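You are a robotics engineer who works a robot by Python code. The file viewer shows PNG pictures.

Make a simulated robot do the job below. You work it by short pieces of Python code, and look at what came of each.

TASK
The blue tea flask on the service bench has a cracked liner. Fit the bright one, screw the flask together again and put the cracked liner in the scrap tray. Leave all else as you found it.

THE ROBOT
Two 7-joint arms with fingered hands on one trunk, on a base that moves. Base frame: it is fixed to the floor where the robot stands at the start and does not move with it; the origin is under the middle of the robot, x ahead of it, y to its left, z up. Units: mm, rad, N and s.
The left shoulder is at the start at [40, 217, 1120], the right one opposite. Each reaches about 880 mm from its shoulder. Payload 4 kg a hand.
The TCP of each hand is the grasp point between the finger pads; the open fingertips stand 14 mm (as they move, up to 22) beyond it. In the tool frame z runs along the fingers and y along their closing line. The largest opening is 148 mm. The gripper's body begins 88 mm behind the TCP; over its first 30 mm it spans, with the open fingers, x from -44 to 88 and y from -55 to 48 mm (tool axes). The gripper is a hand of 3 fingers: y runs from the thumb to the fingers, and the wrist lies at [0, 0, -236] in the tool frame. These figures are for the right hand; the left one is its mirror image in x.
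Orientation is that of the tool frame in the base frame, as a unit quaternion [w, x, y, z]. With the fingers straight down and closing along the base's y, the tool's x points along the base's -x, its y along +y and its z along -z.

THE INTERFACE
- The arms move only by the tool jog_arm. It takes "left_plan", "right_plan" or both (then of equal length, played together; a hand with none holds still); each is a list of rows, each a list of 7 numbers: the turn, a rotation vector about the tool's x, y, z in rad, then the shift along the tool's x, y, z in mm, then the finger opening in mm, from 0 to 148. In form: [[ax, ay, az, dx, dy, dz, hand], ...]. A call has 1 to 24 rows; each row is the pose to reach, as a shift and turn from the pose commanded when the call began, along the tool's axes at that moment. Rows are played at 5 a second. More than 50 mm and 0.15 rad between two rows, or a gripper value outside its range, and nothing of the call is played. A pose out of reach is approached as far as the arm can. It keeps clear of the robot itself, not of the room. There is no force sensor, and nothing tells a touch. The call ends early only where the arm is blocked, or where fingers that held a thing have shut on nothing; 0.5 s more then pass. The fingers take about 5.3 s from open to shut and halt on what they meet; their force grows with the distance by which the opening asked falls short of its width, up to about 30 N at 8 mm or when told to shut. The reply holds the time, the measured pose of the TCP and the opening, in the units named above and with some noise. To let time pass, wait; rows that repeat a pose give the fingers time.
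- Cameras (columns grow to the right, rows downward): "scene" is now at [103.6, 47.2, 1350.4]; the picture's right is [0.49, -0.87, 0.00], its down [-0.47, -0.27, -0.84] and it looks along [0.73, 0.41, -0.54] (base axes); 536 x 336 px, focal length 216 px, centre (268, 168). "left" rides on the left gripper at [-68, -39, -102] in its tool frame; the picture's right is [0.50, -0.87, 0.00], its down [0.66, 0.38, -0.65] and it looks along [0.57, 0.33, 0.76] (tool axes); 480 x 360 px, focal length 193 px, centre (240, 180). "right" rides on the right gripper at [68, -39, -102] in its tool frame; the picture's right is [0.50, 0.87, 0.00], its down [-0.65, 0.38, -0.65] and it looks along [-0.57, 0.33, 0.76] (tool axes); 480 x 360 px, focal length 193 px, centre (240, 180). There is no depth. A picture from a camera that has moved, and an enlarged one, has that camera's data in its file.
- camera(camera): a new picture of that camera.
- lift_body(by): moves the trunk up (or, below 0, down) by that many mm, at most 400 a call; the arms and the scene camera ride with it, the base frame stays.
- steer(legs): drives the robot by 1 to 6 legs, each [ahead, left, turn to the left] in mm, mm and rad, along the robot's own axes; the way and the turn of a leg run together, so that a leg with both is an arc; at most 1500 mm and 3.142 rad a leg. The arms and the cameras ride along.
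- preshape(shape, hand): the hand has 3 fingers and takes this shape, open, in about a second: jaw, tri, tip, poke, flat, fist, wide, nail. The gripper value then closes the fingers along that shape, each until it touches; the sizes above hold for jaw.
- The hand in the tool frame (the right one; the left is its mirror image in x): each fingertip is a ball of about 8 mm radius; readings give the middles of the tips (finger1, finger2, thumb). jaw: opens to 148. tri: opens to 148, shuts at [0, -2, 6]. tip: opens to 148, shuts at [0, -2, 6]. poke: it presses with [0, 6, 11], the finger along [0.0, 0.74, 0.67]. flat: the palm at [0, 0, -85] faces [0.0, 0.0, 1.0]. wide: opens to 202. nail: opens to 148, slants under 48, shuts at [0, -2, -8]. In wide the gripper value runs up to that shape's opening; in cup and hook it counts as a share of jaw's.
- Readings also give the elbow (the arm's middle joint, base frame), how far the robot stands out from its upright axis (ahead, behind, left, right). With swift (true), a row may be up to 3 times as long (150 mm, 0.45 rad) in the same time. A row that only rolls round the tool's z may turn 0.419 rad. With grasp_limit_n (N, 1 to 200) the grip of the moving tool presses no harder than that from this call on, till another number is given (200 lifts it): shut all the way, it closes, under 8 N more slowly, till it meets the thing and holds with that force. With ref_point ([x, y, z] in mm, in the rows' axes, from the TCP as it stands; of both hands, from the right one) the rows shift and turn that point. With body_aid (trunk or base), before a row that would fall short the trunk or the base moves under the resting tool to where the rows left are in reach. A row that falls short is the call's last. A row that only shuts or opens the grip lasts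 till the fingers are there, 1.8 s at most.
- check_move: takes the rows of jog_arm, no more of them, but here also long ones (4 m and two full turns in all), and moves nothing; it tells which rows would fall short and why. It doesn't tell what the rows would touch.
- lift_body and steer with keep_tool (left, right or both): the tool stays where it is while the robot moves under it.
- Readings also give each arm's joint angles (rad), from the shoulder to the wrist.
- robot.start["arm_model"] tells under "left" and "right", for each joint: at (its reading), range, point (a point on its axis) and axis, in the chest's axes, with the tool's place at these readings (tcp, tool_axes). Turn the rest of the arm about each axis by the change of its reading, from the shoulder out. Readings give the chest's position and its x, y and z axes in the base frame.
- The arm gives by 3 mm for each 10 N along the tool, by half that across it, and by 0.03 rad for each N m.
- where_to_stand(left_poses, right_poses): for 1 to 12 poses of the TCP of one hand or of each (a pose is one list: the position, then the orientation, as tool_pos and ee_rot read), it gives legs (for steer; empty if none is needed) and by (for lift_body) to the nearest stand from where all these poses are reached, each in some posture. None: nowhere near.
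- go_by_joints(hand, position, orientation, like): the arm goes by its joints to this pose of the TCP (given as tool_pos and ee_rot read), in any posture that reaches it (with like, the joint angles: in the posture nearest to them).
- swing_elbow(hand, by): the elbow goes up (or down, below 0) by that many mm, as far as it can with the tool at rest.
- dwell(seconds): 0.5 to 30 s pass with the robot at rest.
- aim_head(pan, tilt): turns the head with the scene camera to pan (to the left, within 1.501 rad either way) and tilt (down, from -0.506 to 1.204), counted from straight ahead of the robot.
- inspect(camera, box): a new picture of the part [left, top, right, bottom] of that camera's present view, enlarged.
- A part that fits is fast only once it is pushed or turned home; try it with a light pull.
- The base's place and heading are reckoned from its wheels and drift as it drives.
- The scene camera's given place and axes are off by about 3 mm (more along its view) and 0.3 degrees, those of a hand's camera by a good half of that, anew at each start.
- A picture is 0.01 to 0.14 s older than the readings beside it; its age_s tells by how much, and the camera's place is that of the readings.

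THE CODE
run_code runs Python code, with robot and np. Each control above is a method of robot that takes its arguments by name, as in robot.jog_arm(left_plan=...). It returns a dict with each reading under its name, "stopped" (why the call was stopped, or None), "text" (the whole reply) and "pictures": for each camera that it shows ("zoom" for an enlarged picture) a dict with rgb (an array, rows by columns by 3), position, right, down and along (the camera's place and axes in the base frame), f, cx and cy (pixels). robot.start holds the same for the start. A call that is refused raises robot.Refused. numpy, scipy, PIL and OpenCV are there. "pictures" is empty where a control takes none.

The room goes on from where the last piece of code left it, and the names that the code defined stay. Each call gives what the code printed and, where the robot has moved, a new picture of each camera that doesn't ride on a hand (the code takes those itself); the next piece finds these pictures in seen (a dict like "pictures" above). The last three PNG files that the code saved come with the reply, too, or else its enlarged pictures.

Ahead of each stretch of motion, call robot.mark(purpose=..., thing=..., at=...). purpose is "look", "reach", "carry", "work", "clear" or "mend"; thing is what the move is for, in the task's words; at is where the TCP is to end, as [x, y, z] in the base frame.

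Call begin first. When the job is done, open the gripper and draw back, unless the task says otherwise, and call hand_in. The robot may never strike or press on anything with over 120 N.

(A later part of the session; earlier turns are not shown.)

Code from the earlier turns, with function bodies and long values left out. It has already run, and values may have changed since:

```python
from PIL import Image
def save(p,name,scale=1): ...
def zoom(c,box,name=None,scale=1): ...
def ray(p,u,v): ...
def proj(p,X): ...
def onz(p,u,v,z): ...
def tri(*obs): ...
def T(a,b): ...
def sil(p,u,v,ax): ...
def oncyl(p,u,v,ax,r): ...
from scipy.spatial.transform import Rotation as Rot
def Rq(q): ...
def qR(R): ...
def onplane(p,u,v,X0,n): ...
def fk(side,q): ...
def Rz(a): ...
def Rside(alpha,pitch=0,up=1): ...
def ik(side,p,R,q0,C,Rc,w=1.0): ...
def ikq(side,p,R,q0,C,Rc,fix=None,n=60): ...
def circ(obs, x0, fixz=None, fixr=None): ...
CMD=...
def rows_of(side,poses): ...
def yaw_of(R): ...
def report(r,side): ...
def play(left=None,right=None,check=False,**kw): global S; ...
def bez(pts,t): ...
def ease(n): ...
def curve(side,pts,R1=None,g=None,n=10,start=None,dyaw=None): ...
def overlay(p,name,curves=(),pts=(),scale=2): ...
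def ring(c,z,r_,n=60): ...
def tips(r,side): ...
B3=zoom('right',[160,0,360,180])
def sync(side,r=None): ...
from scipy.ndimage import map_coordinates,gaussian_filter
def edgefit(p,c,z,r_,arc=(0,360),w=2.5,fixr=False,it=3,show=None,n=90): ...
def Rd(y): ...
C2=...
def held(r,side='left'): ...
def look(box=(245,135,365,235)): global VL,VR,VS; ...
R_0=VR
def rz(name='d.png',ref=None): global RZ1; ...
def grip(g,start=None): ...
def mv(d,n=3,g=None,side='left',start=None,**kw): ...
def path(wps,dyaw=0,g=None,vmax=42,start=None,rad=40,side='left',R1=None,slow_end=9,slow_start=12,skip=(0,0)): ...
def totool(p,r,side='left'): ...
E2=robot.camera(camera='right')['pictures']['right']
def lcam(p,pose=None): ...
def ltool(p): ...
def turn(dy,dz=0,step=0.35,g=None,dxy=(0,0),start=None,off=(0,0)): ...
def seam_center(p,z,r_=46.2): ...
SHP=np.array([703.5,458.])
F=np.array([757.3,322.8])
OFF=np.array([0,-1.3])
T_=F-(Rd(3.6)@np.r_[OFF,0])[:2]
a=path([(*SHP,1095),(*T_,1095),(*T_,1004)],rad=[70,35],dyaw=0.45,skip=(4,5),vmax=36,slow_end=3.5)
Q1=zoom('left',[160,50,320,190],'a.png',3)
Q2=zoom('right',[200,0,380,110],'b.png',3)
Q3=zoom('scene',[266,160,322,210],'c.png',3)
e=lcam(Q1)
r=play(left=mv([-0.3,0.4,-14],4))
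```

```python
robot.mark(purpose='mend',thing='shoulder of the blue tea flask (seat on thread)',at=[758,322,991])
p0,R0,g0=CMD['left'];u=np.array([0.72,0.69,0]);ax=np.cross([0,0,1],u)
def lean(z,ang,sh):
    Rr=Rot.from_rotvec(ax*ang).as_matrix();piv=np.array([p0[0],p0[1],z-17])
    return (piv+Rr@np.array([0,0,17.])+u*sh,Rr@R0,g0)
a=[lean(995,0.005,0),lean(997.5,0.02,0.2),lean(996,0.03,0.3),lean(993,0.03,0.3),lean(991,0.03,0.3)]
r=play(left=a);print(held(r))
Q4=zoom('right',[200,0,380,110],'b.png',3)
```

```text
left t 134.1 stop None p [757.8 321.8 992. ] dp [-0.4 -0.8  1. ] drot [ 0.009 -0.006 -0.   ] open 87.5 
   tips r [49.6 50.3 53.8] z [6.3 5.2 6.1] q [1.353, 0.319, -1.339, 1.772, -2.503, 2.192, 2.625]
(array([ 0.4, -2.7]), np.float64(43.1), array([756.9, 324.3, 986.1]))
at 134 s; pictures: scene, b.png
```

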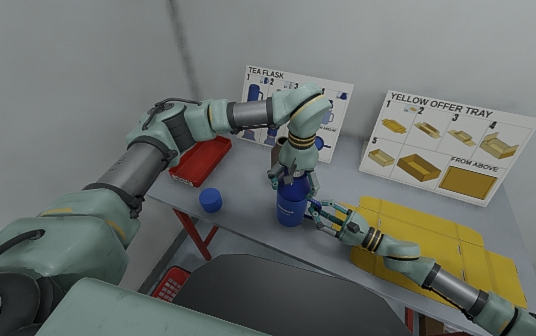

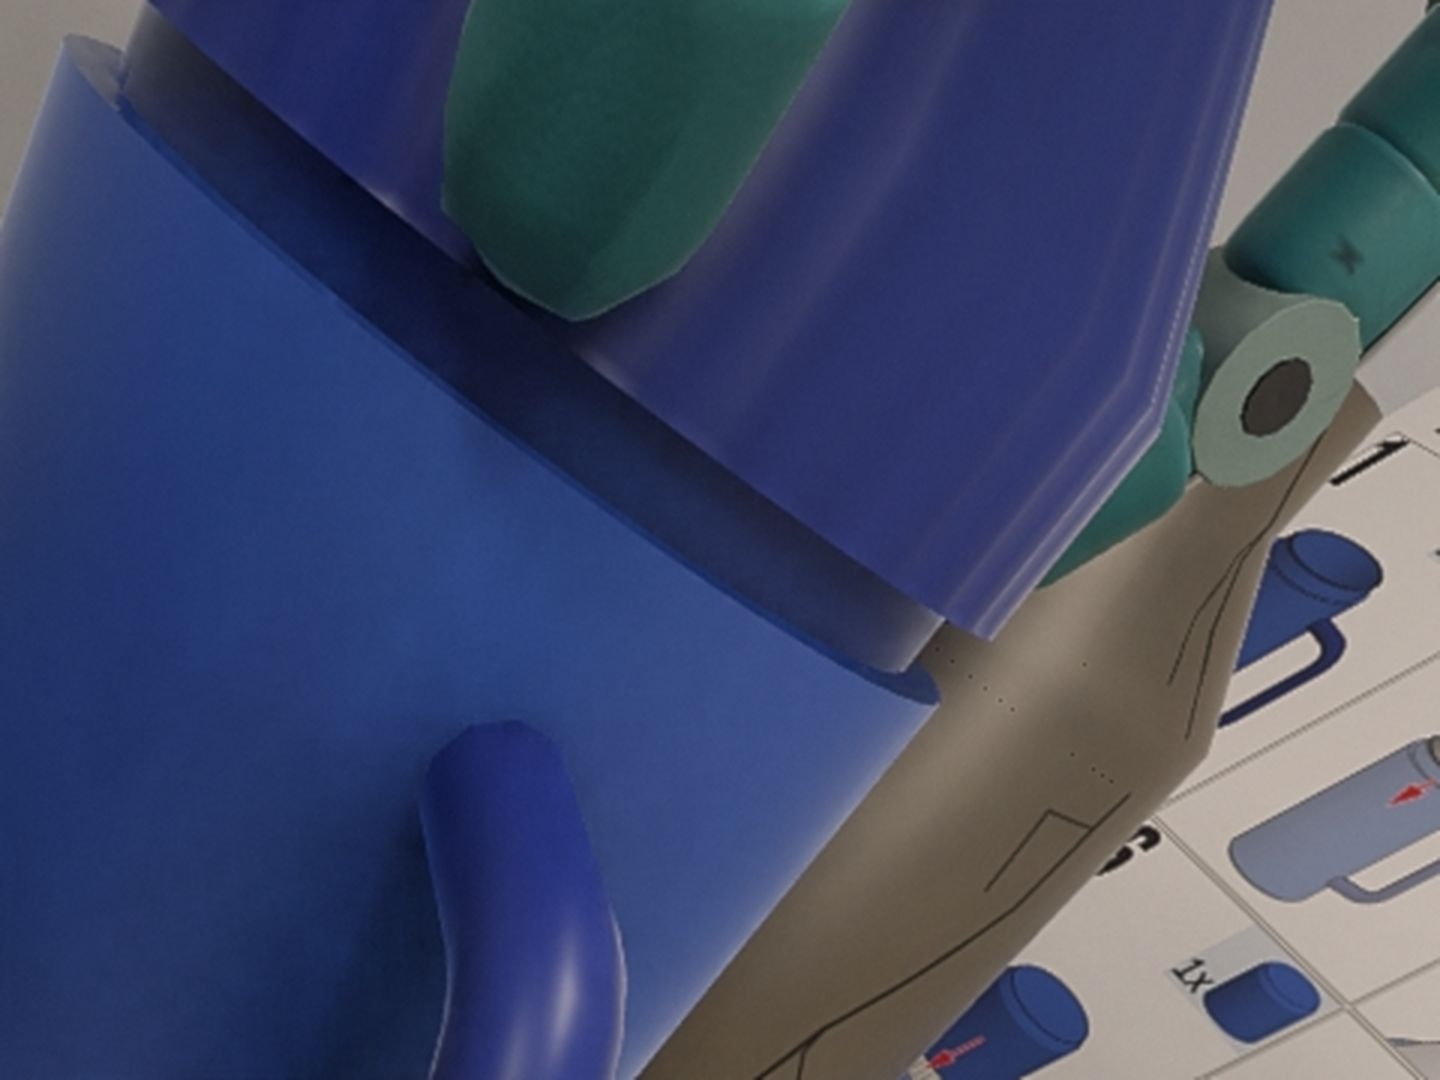

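```python
robot.mark(purpose='work',thing='shoulder of the blue tea flask (screw on)',at=[757.3,322.8,986])
OFF=np.array([0.3,-2.3]);T_=F-(Rd(3.6)@np.r_[OFF,0])[:2]
a=curve('left',[np.r_[T_,990.5]],Rd(3.6),n=2);a+=turn(-5.25,-3.3,step=0.33,off=OFF,start=a[-1]);print(len(a))
r=play(left=a);print(held(r));report(r,'right')
look();Q4=zoom('right',[200,0,380,110],'d.png',3)
```

```text
20
left t 138.8 stop None p [760.6 322.8 989.8] dp [1.  0.5 2.6] drot [ 0.001 -0.001 -0.001] open 87.4 
   tips r [49.6 49.6 55.2] z [6.3 6.2 5.2] q [1.801, 0.278, -1.97, 1.773, -1.822, 1.422, -2.25]
(array([ 0. , -3.9]), np.float64(43.3), array([756.8, 323.1, 983.9]))
right t 138.8 stop None p [745.8 253.4 912.5] dp [ 1.2 -1.6  0.1] drot [ 0.003  0.    -0.003] open 1.7 
   tips r [7.3 7.6 9.3] z [5.1 6.  5.8] q [0.518, 0.787, -1.196, 1.799, -0.155, 0.325, 2.314]
at 139 s; pictures: scene, b.png, c.png, d.png
```

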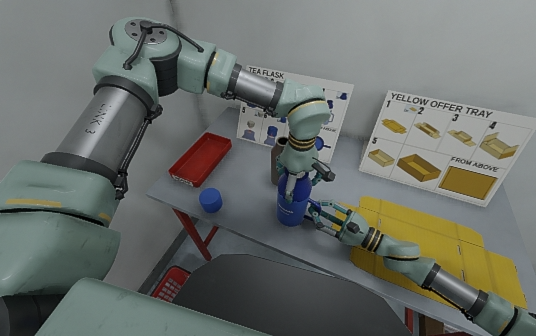

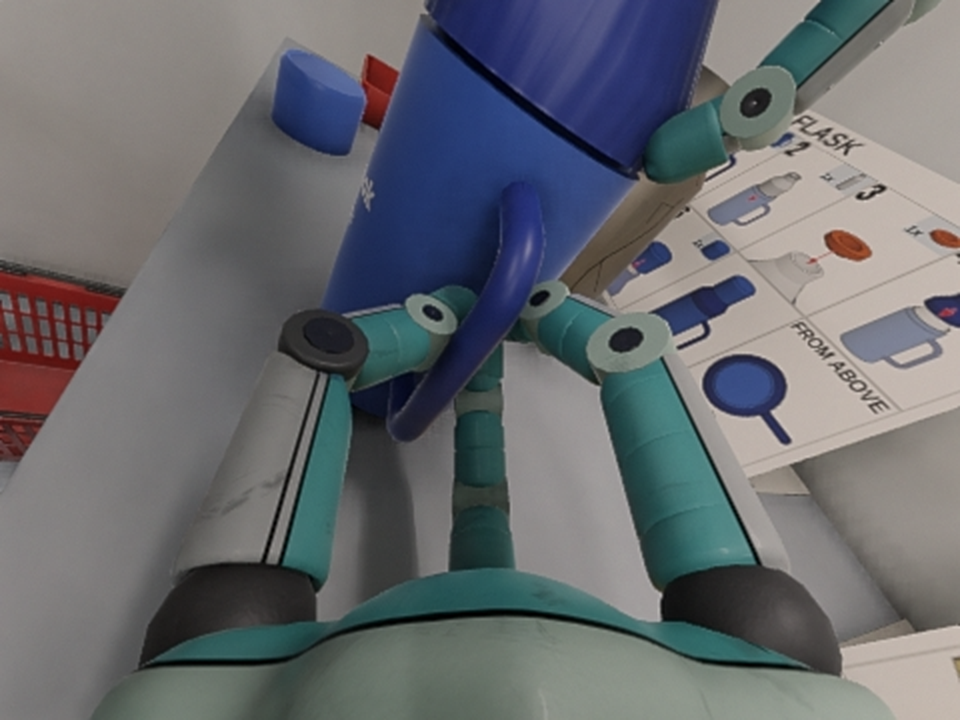

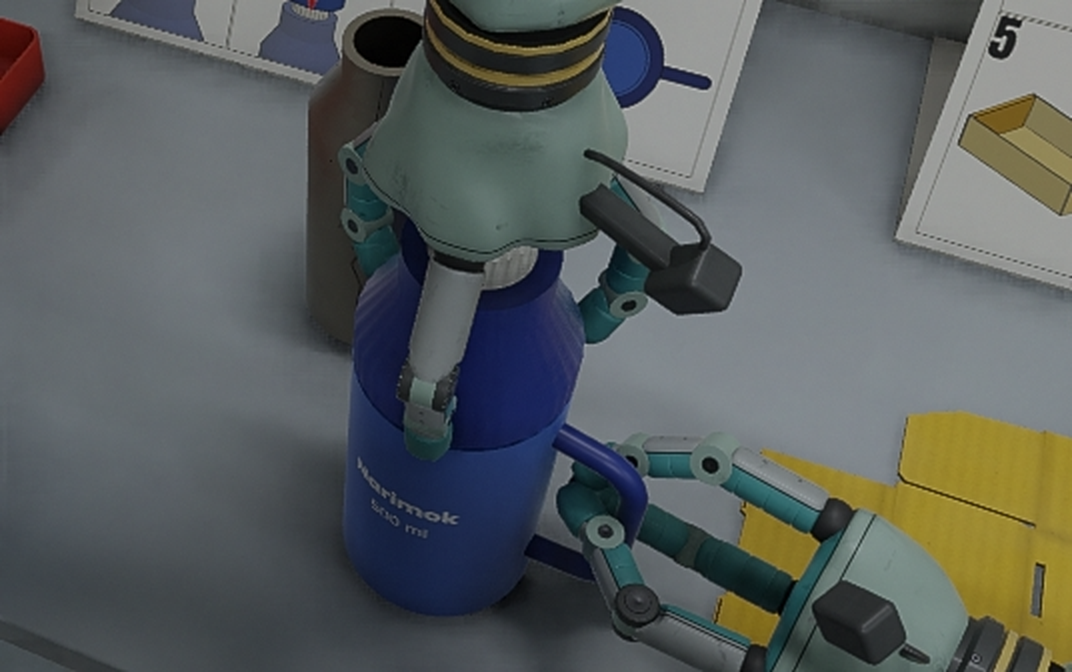

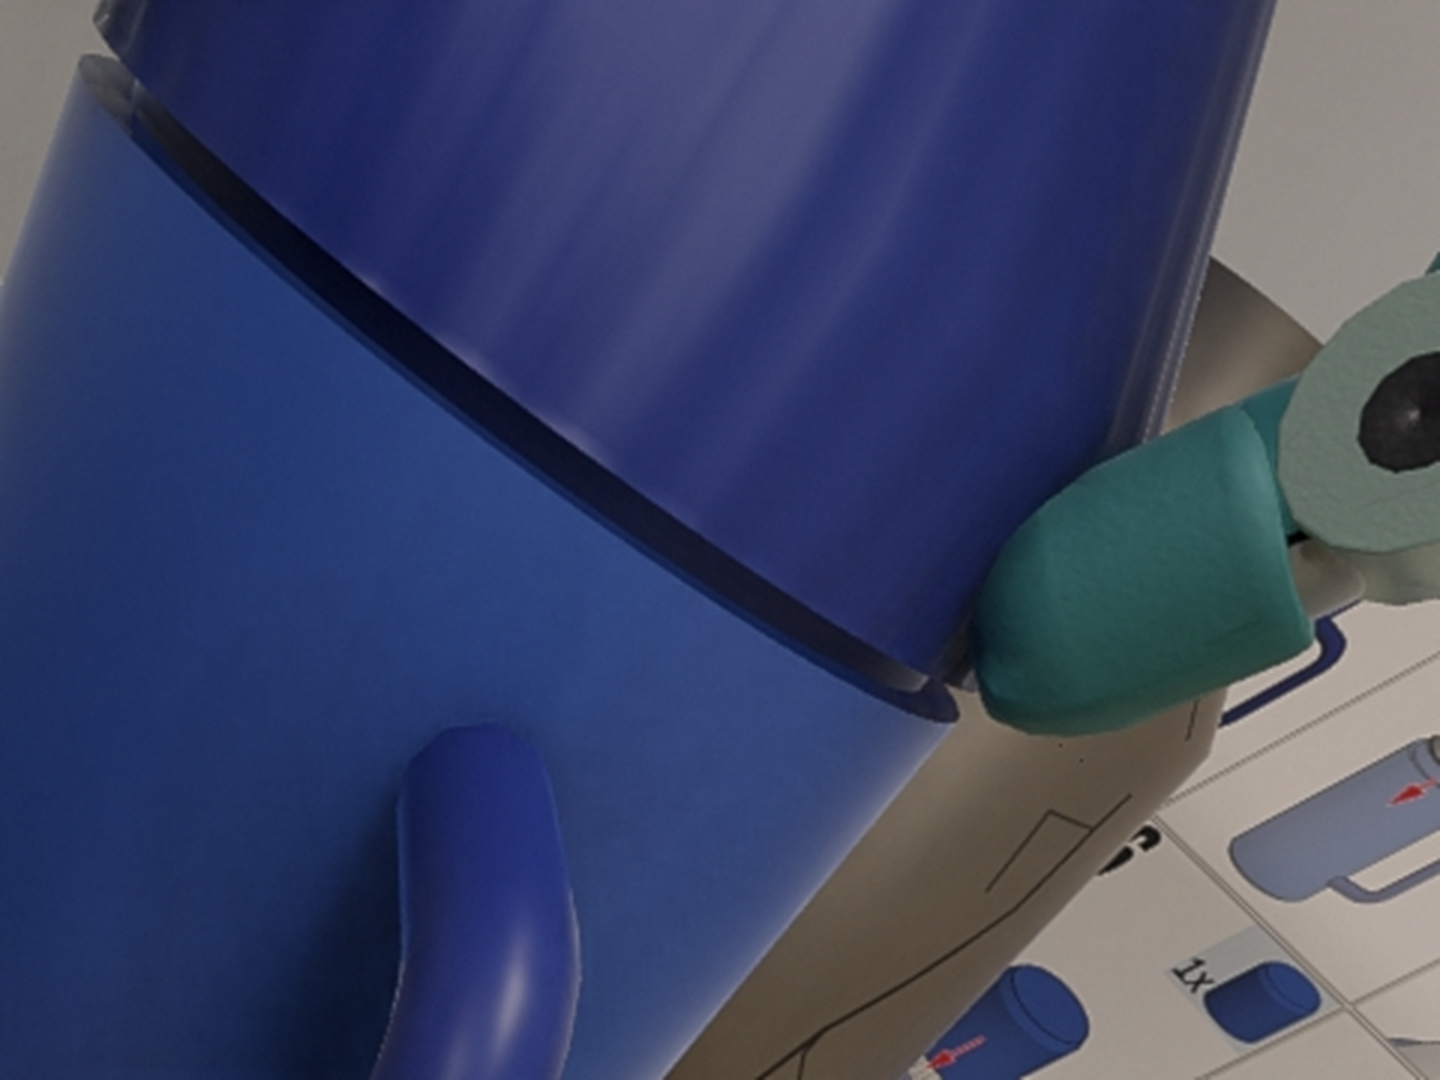

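```python
F=np.array([757.6,322.0])
a=grip(106);a+=turn(5.25,0.8,step=0.41,start=a[-1],dxy=F-CMD['left'][0][:2]);a+=grip(80,a[-1])
r=play(left=a,grasp_limit_n=25);print(held(r));o=held(r)[0]
if not r['stopped'] and 84<r['left_opening']<96:
    r=play(left=turn(-3.7,-2.8,step=0.33,off=o*0.8));report(r,'right');print(held(r))
look();Q4=zoom('right',[200,0,380,110],'d.png',3)
```

```text
left t 145.4 stop None p [757.6 321.3 987.7] dp [ 0.  -0.7 -0.3] drot [-0.002 -0.    -0.002] open 86.2 
   tips r [51.3 51.7 52.7] z [5.6 6.5 6.1] q [1.349, 0.318, -1.353, 1.785, -2.52, 2.185, 2.642]
(array([ 0.2, -0.8]), np.float64(43.9), array([757.4, 322.1, 981.6]))
left t 148.6 stop None p [757.7 322.1 986. ] dp [ 0.  -1.2  0.8] drot [ 0.004 -0.    -0.   ] open 86.2 
   tips r [51.3 51.4 51. ] z [5.6 6.2 5.4] q [1.695, 0.312, -1.831, 1.784, -1.974, 1.59, -0.738]
right t 148.6 stop None p [745.9 253.3 912.5] dp [ 1.3 -1.7  0.1] drot [ 0.004 -0.001 -0.   ] open 1.7 
   tips r [7.3 7.6 9.3] z [5.1 6.  5.8] q [0.522, 0.789, -1.199, 1.803, -0.147, 0.323, 2.307]
(array([0. , 0.2]), np.float64(43.2), array([757.7, 322.4, 980.3]))
at 149 s; pictures: scene, b.png, c.png, d.png
```

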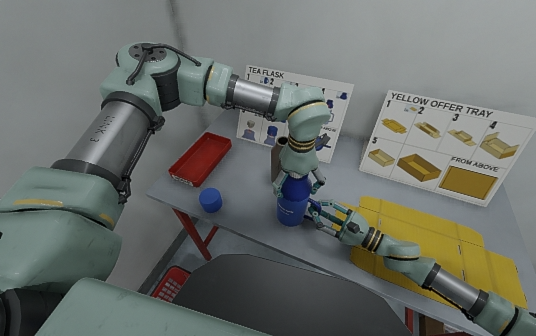

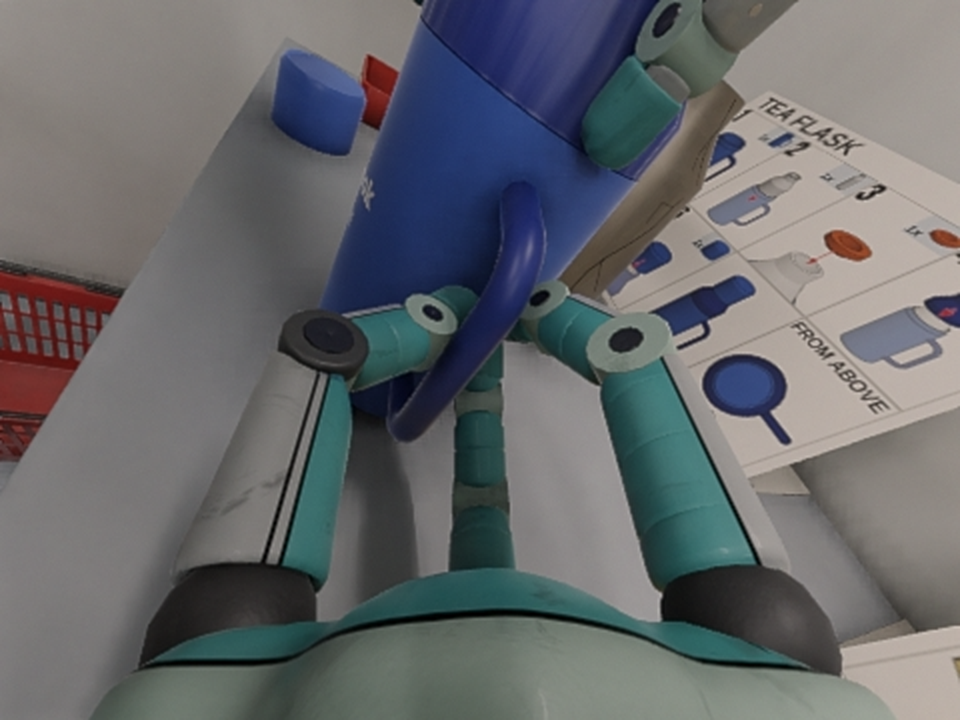

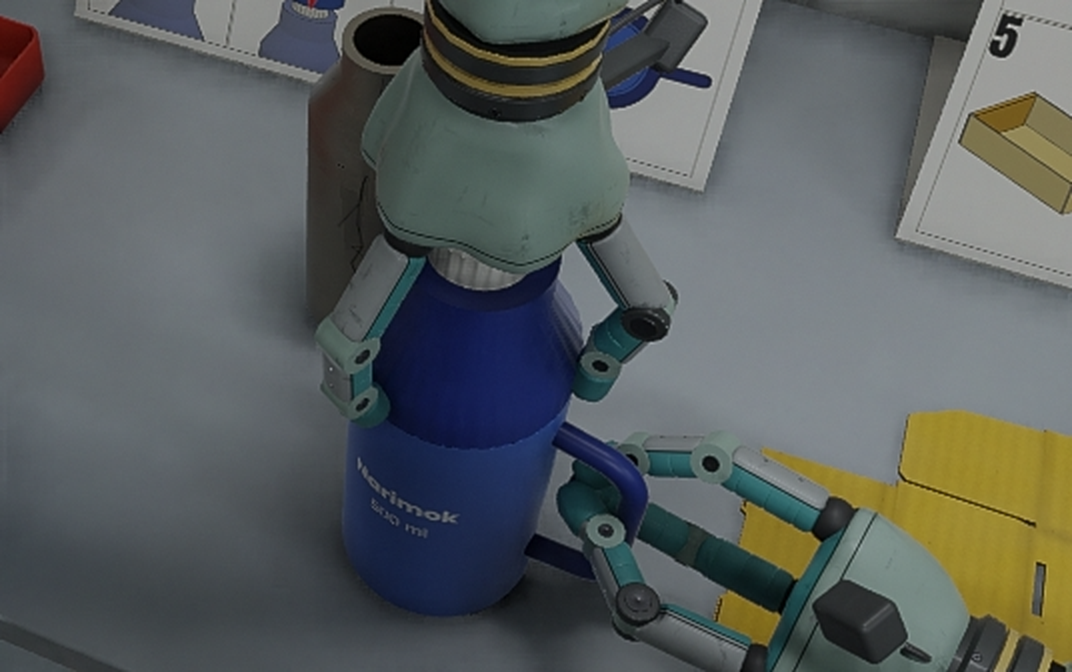

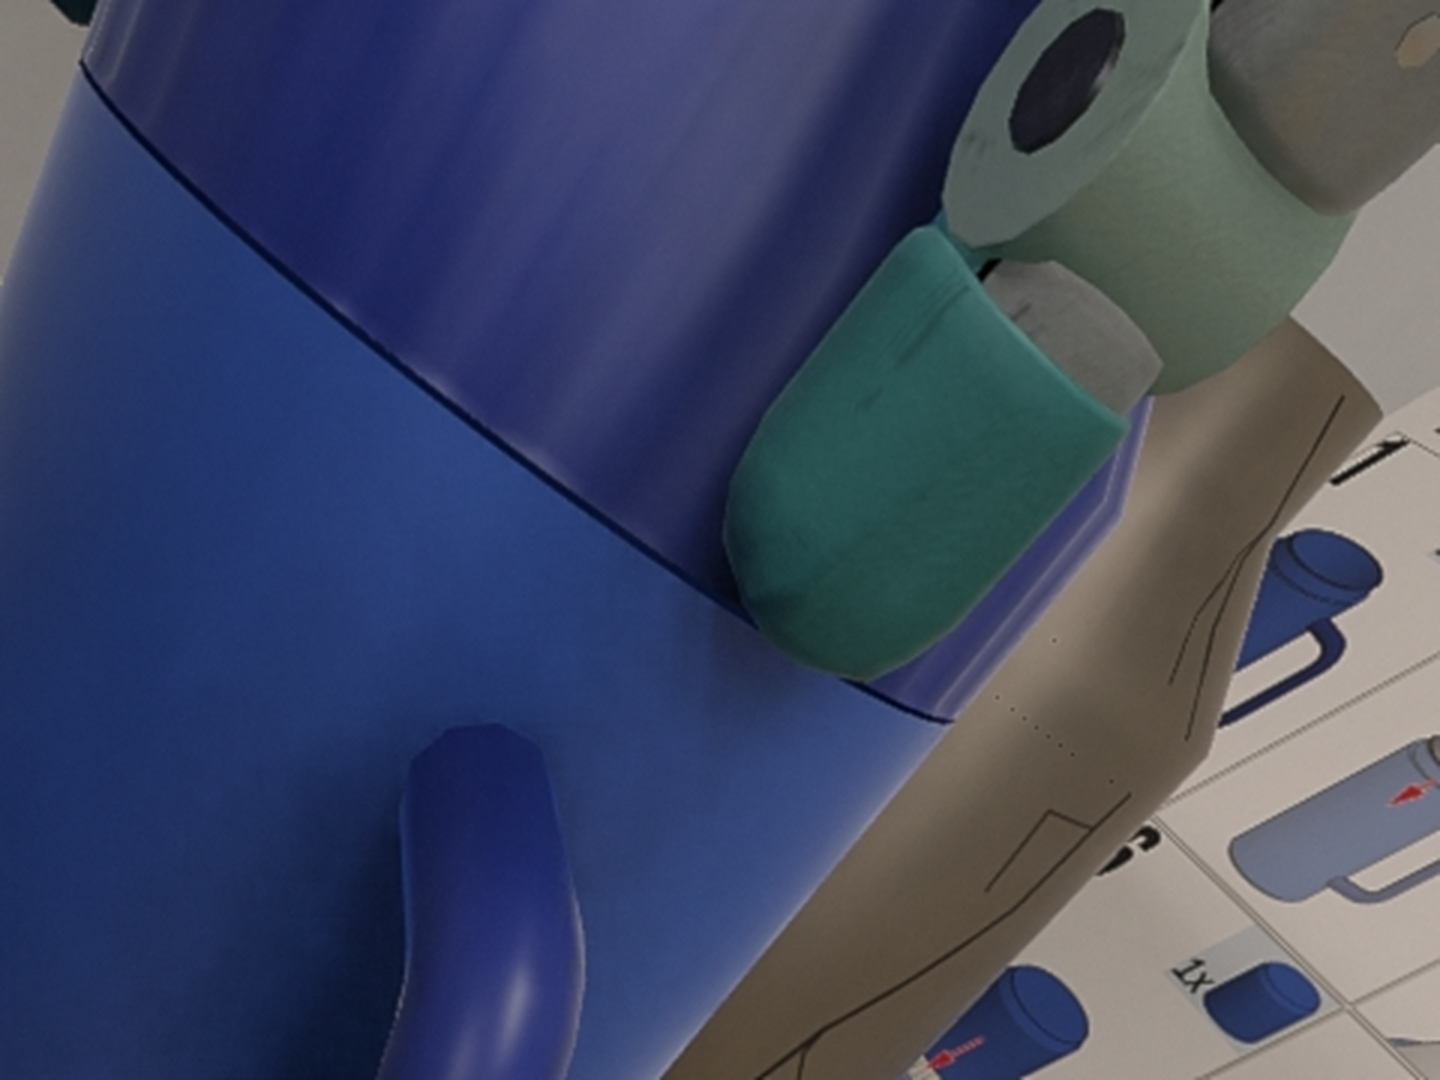

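```python
def gap(p=None):
    p=p or zoom('right',[200,0,380,110]);im=np.asarray(p['rgb']).astype(float)[...,2]**2.2;out=[]
    for a_ in np.radians(np.arange(-150,-70,4)):
        zs=np.arange(965,975,0.1);X=np.c_[np.tile(F+46.7*np.array([np.cos(a_),np.sin(a_)]),(len(zs),1)),zs];uv=proj(p,X)-.5
        v=map_coordinates(im,[uv[:,1],uv[:,0]],order=1);k=np.argmin(v[20:-20])+20;b=np.linspace(v[k-16:k-12].mean(),v[k+12:k+16].mean(),25)
        out.append(np.sum(1-v[k-12:k+13]/b)*0.1)
    return round(float(np.median(out)),2)
def lag(r): return Rot.from_matrix(Rq(r['left_ee_rot'])@CMD['left'][1].T).as_rotvec()[2]
print('orig',gap(R_0),gap(C2),gap(E2),'now',gap(VR),gap(Q4))
for dy in (0.35,0.15,0.12,0.12):
    r=play(left=turn(-dy,-dy*0.6,step=0.12));report(r,'right');g_=gap();print(held(r),'lag',lag(r),'gap',g_,gap(robot.camera(camera='right')['pictures']['right']))
    if r['stopped'] or lag(r)>0.016 or r['right_opening']>5: break
look();Q4=zoom('right',[200,0,380,110],'d.png',3)
```

```text
orig 0.28 0.2 0.25 now 0.36 0.46
left t 150.0 stop None p [759.7 323.8 984.9] dp [ 2.   0.5 -0.1] drot [-0.    -0.002  0.004] open 85.9 
   tips r [51.  50.2 51. ] z [6.9 6.  5.4] q [1.719, 0.309, -1.864, 1.785, -1.943, 1.545, -1.065]
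right t 150.0 stop None p [744.2 254.5 913.1] dp [-0.4 -0.5  0.7] drot [ 0.005  0.    -0.001] open 1.9 
   tips r [ 7.3  6.9 10.1] z [5.1 5.6 4.9] q [0.52, 0.789, -1.199, 1.805, -0.145, 0.319, 2.307]
(array([-0.4, -0.3]), np.float64(42.7), array([760. , 323.4, 978.8])) lag 0.004199533942655601 gap 0.33 0.35
left t 150.9 stop None p [761.3 322.6 985.5] dp [ 3.6 -0.7  0.6] drot [-0.001 -0.004  0.015] open 85.9 
   tips r [51.  50.2 51. ] z [6.9 6.  5.4] q [1.73, 0.304, -1.876, 1.784, -1.927, 1.529, -1.203]
right t 150.9 stop None p [743.8 254.9 913.2] dp [-0.8 -0.1  0.8] drot [0.003 0.002 0.001] open 1.8 
   tips r [ 5.3  6.9 11.1] z [5.1 5.6 5.8] q [0.52, 0.787, -1.199, 1.806, -0.145, 0.318, 2.307]
(array([-0.4, -0.3]), np.float64(42.7), array([761.5, 322.1, 979.4])) lag 0.015361261580831464 gap 0.31 0.38
left t 151.7 stop None p [761.6 322.5 985.6] dp [ 3.9 -0.8  0.8] drot [-0.004 -0.005  0.02 ] open 85.8 
   tips r [51.  50.2 51. ] z [6.9 6.  5.4] q [1.737, 0.304, -1.887, 1.785, -1.92, 1.513, -1.312]
right t 151.7 stop None p [743.4 255.5 914.3] dp [-1.2  0.5  1.9] drot [ 0.005  0.003 -0.   ] open 0.5 
   tips r [ 5.3  6.9 11.5] z [5.1 5.6 7.5] q [0.518, 0.787, -1.199, 1.808, -0.145, 0.318, 2.307]
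(array([-0.4, -0.3]), np.float64(42.7), array([761.8, 322. , 979.5])) lag 0.019552195108352294 gap 0.25 0.31
at 152 s; pictures: scene, b.png, c.png, d.png
```

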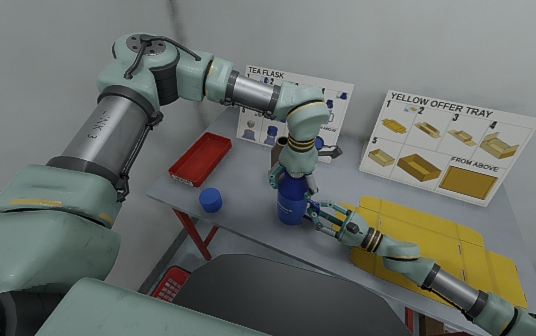

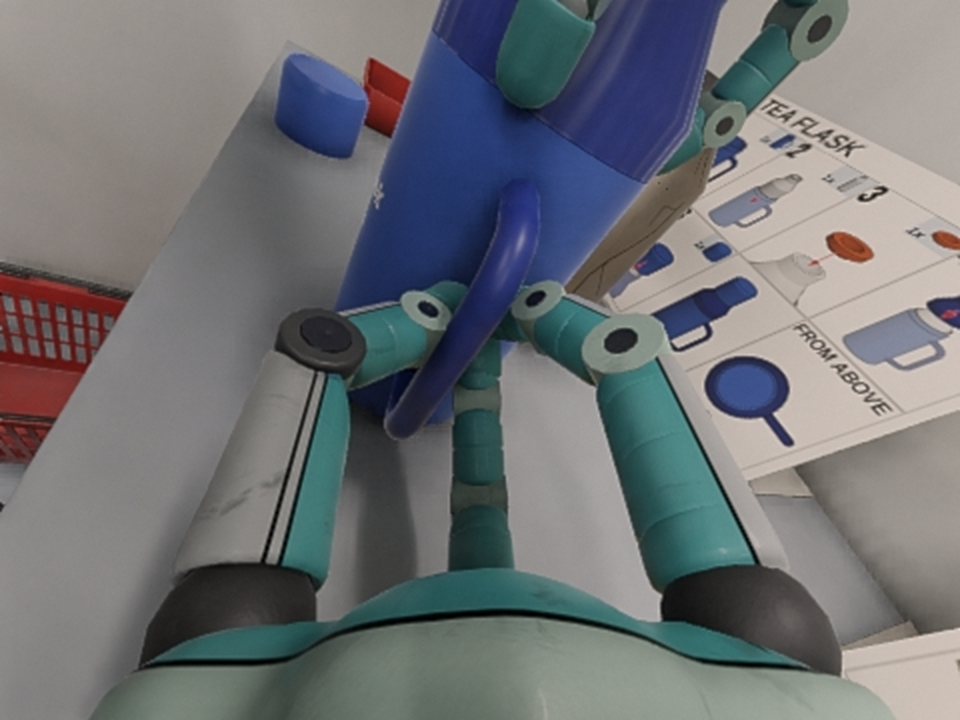

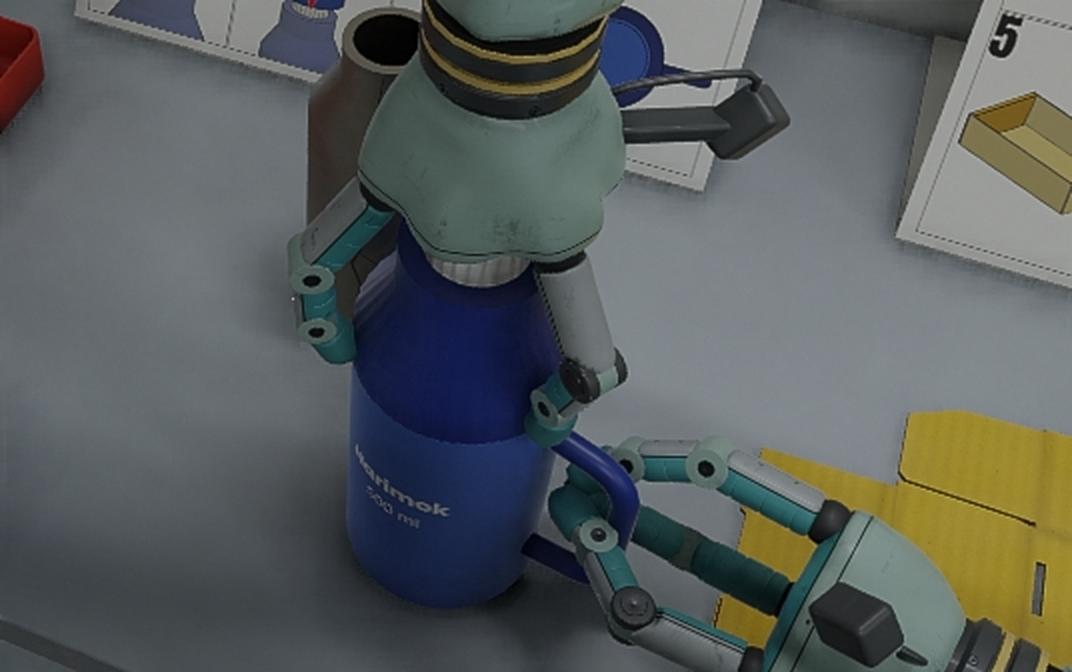

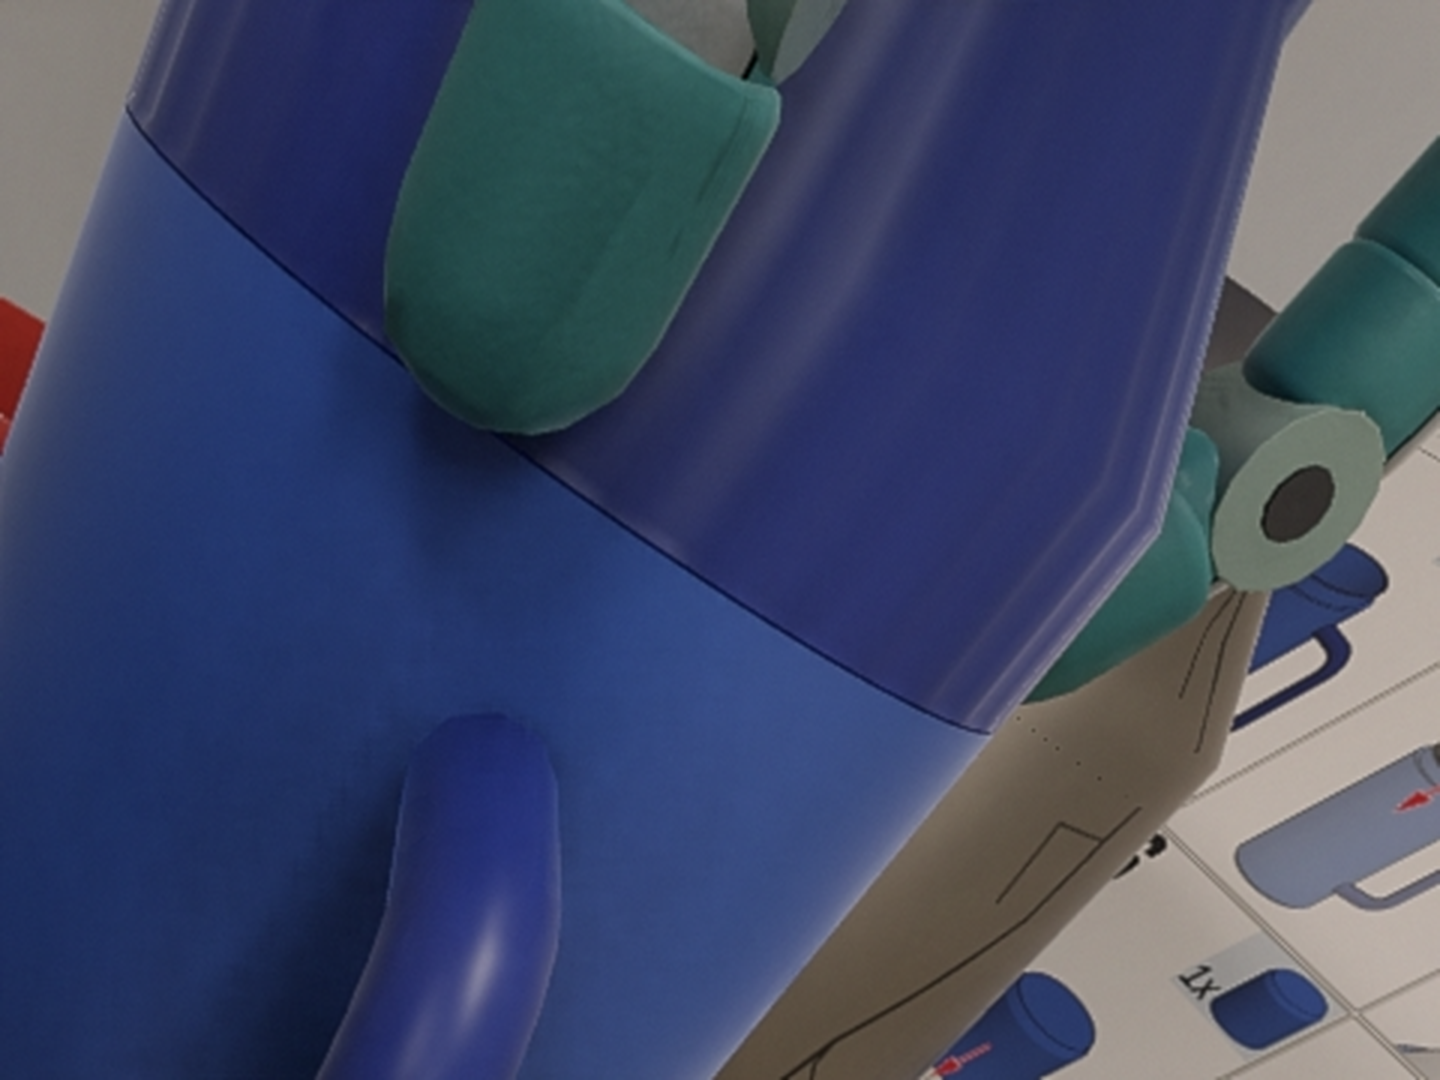

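```python
Fs=F.copy();F=np.array([765.5,341.]);print('orig zoom',gap(B3));F=np.array([761.5,322.])
print('now',gap(Q4))
r=play(left=turn(-0.11,-0.05,step=0.08));report(r,'right');print(held(r),'lag',lag(r),'gap',gap(),gap(robot.camera(camera='right')['pictures']['right']))
look();Q4=zoom('right',[200,0,380,110],'d.png',3)
```

```text
orig zoom 0.21
now 0.23
left t 152.8 stop None p [761.6 322.5 985.6] dp [ 3.9 -0.8  0.8] drot [-0.005 -0.007  0.022] open 85.7 
   tips r [52.1 51.7 51. ] z [5.6 6.2 5.4] q [1.744, 0.302, -1.895, 1.785, -1.909, 1.503, -1.419]
right t 152.8 stop None p [743.5 256.3 911.9] dp [-1.1  1.3 -0.5] drot [ 0.005  0.003 -0.   ] open 0.4 
   tips r [ 5.7  6.9 11.8] z [4.7 5.  5.8] q [0.518, 0.787, -1.199, 1.81, -0.145, 0.316, 2.307]
(array([-0.2,  0.6]), np.float64(43.6), array([762.2, 322.7, 979.9])) lag 0.021792761711112284 gap 0.2 0.31
at 153 s; pictures: scene, b.png, c.png, d.png
```

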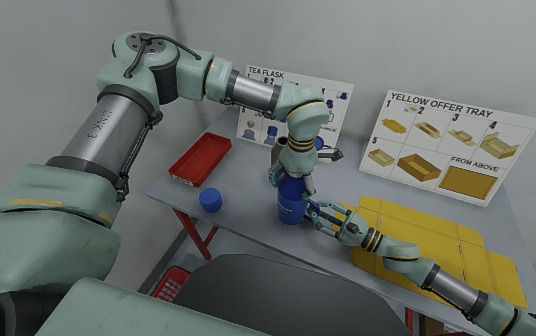

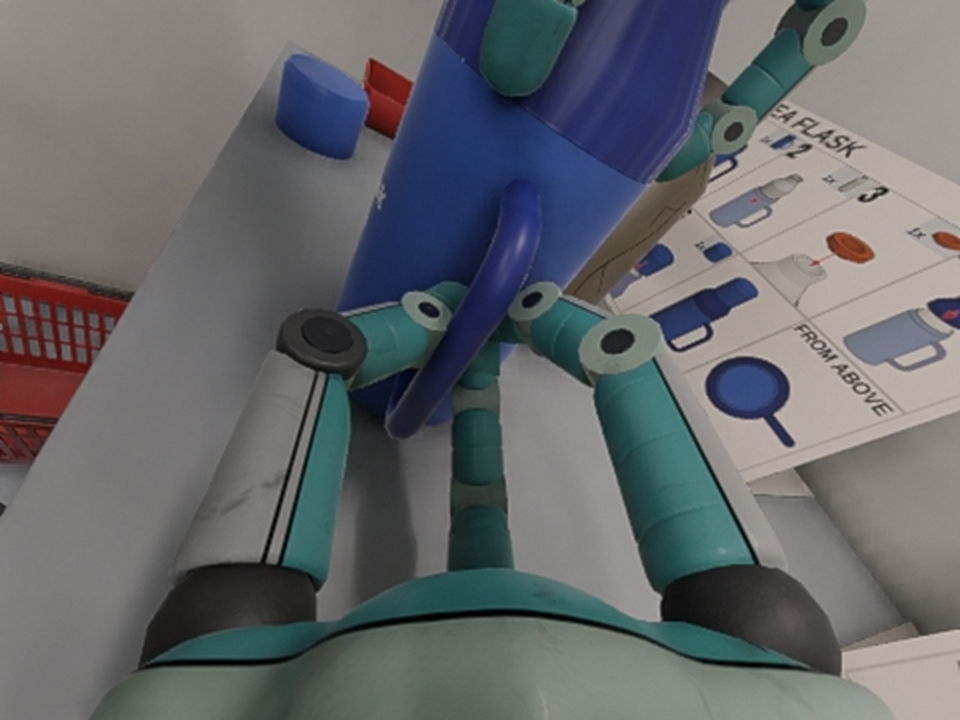

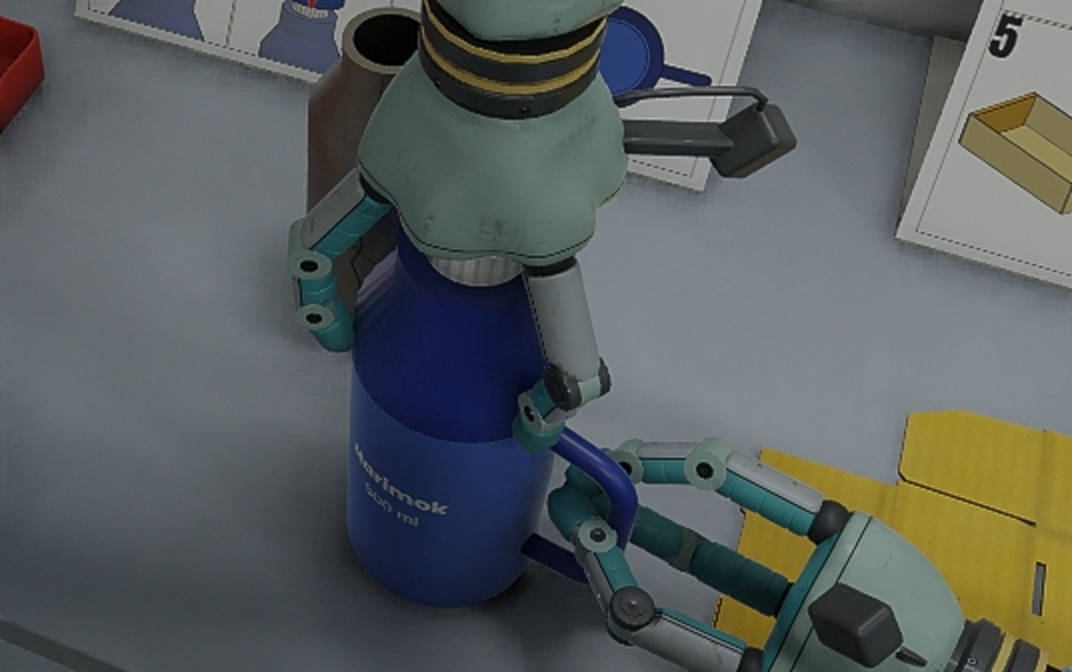

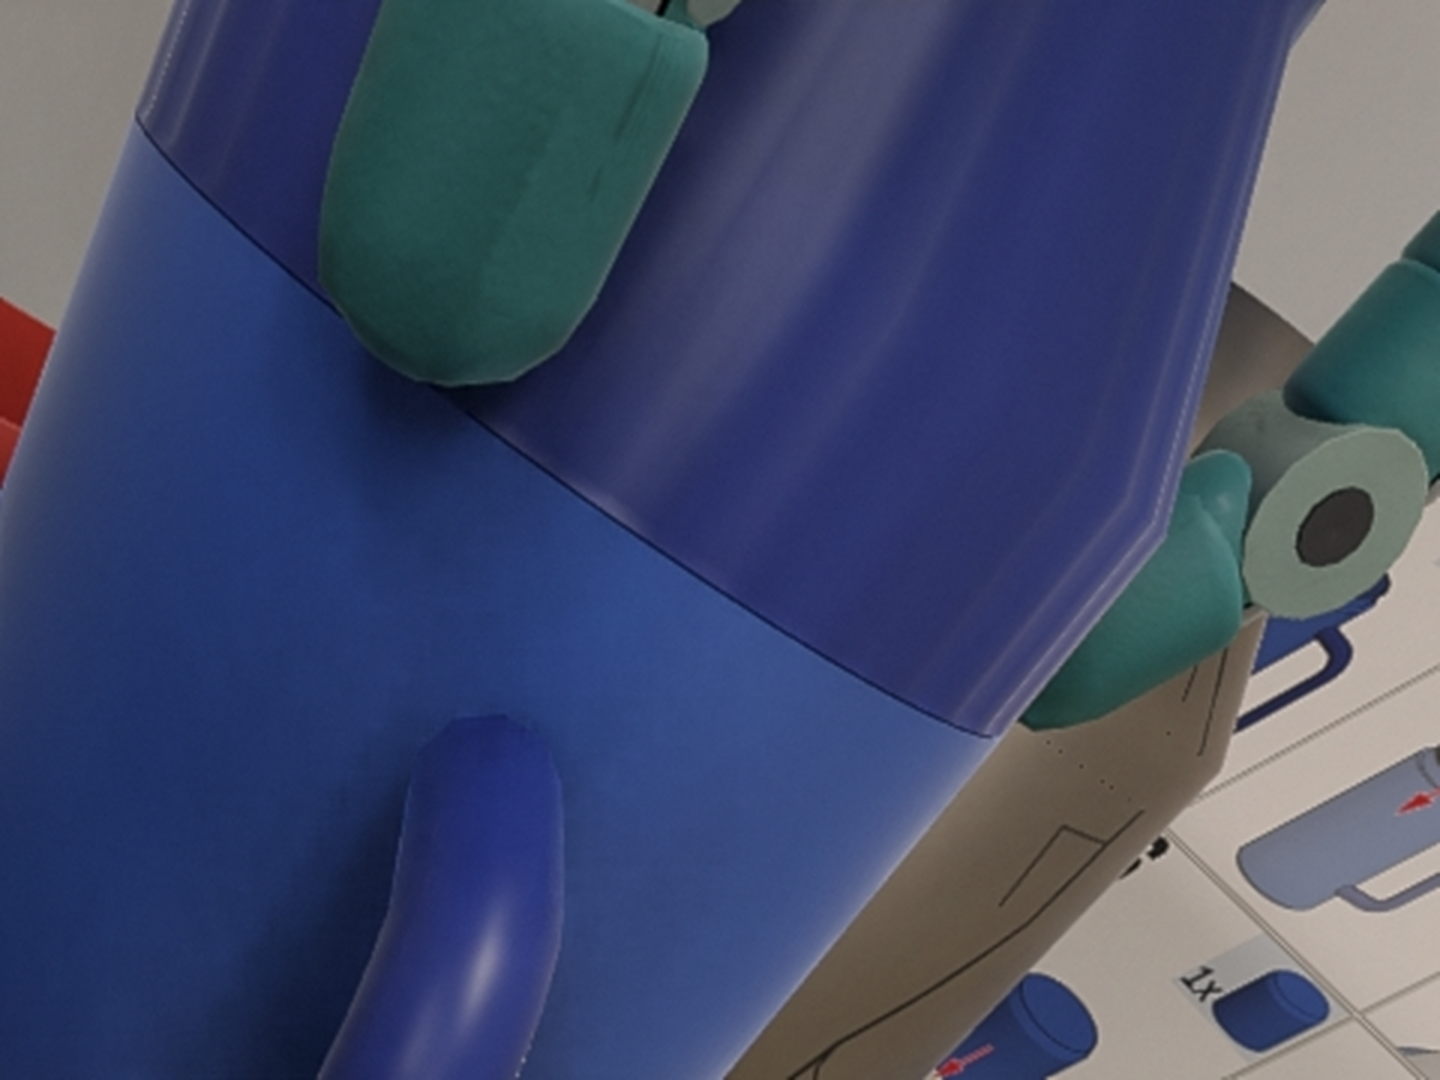

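```python
U0=zoom('left',[170,175,310,300])
r=play(left=turn(-0.09,0,step=0.08));report(r,'right');print(held(r),'lag',lag(r),'gap',gap(),gap())
U1=zoom('left',[170,175,310,300])
look();Image.fromarray(np.hstack([U0['rgb'],U1['rgb']]).astype(np.uint8)).resize((1920,720),Image.LANCZOS).save('e.png');Q4=zoom('right',[200,0,380,110],'d.png',3)
```

```text
left t 153.9 stop None p [760.4 321.8 985.9] dp [ 2.7 -1.5  1.1] drot [-0.009 -0.009  0.024] open 85.9 
   tips r [53.1 51.3 49.7] z [6.3 6.2 6.6] q [1.749, 0.302, -1.902, 1.784, -1.901, 1.491, -1.506]
right t 153.9 stop None p [743.  257.1 913.7] dp [-1.6  2.1  1.3] drot [ 0.007  0.003 -0.002] open 4.1 
   tips r [ 5.2  5.5 12.8] z [3.3 2.4 5.9] q [0.517, 0.785, -1.197, 1.812, -0.143, 0.312, 2.307]
(array([-1. ,  1.7]), np.float64(43.4), array([762.4, 322. , 979.5])) lag 0.024021812130718335 gap 0.21 0.21
at 154 s; pictures: scene, c.png, e.png, d.png
```

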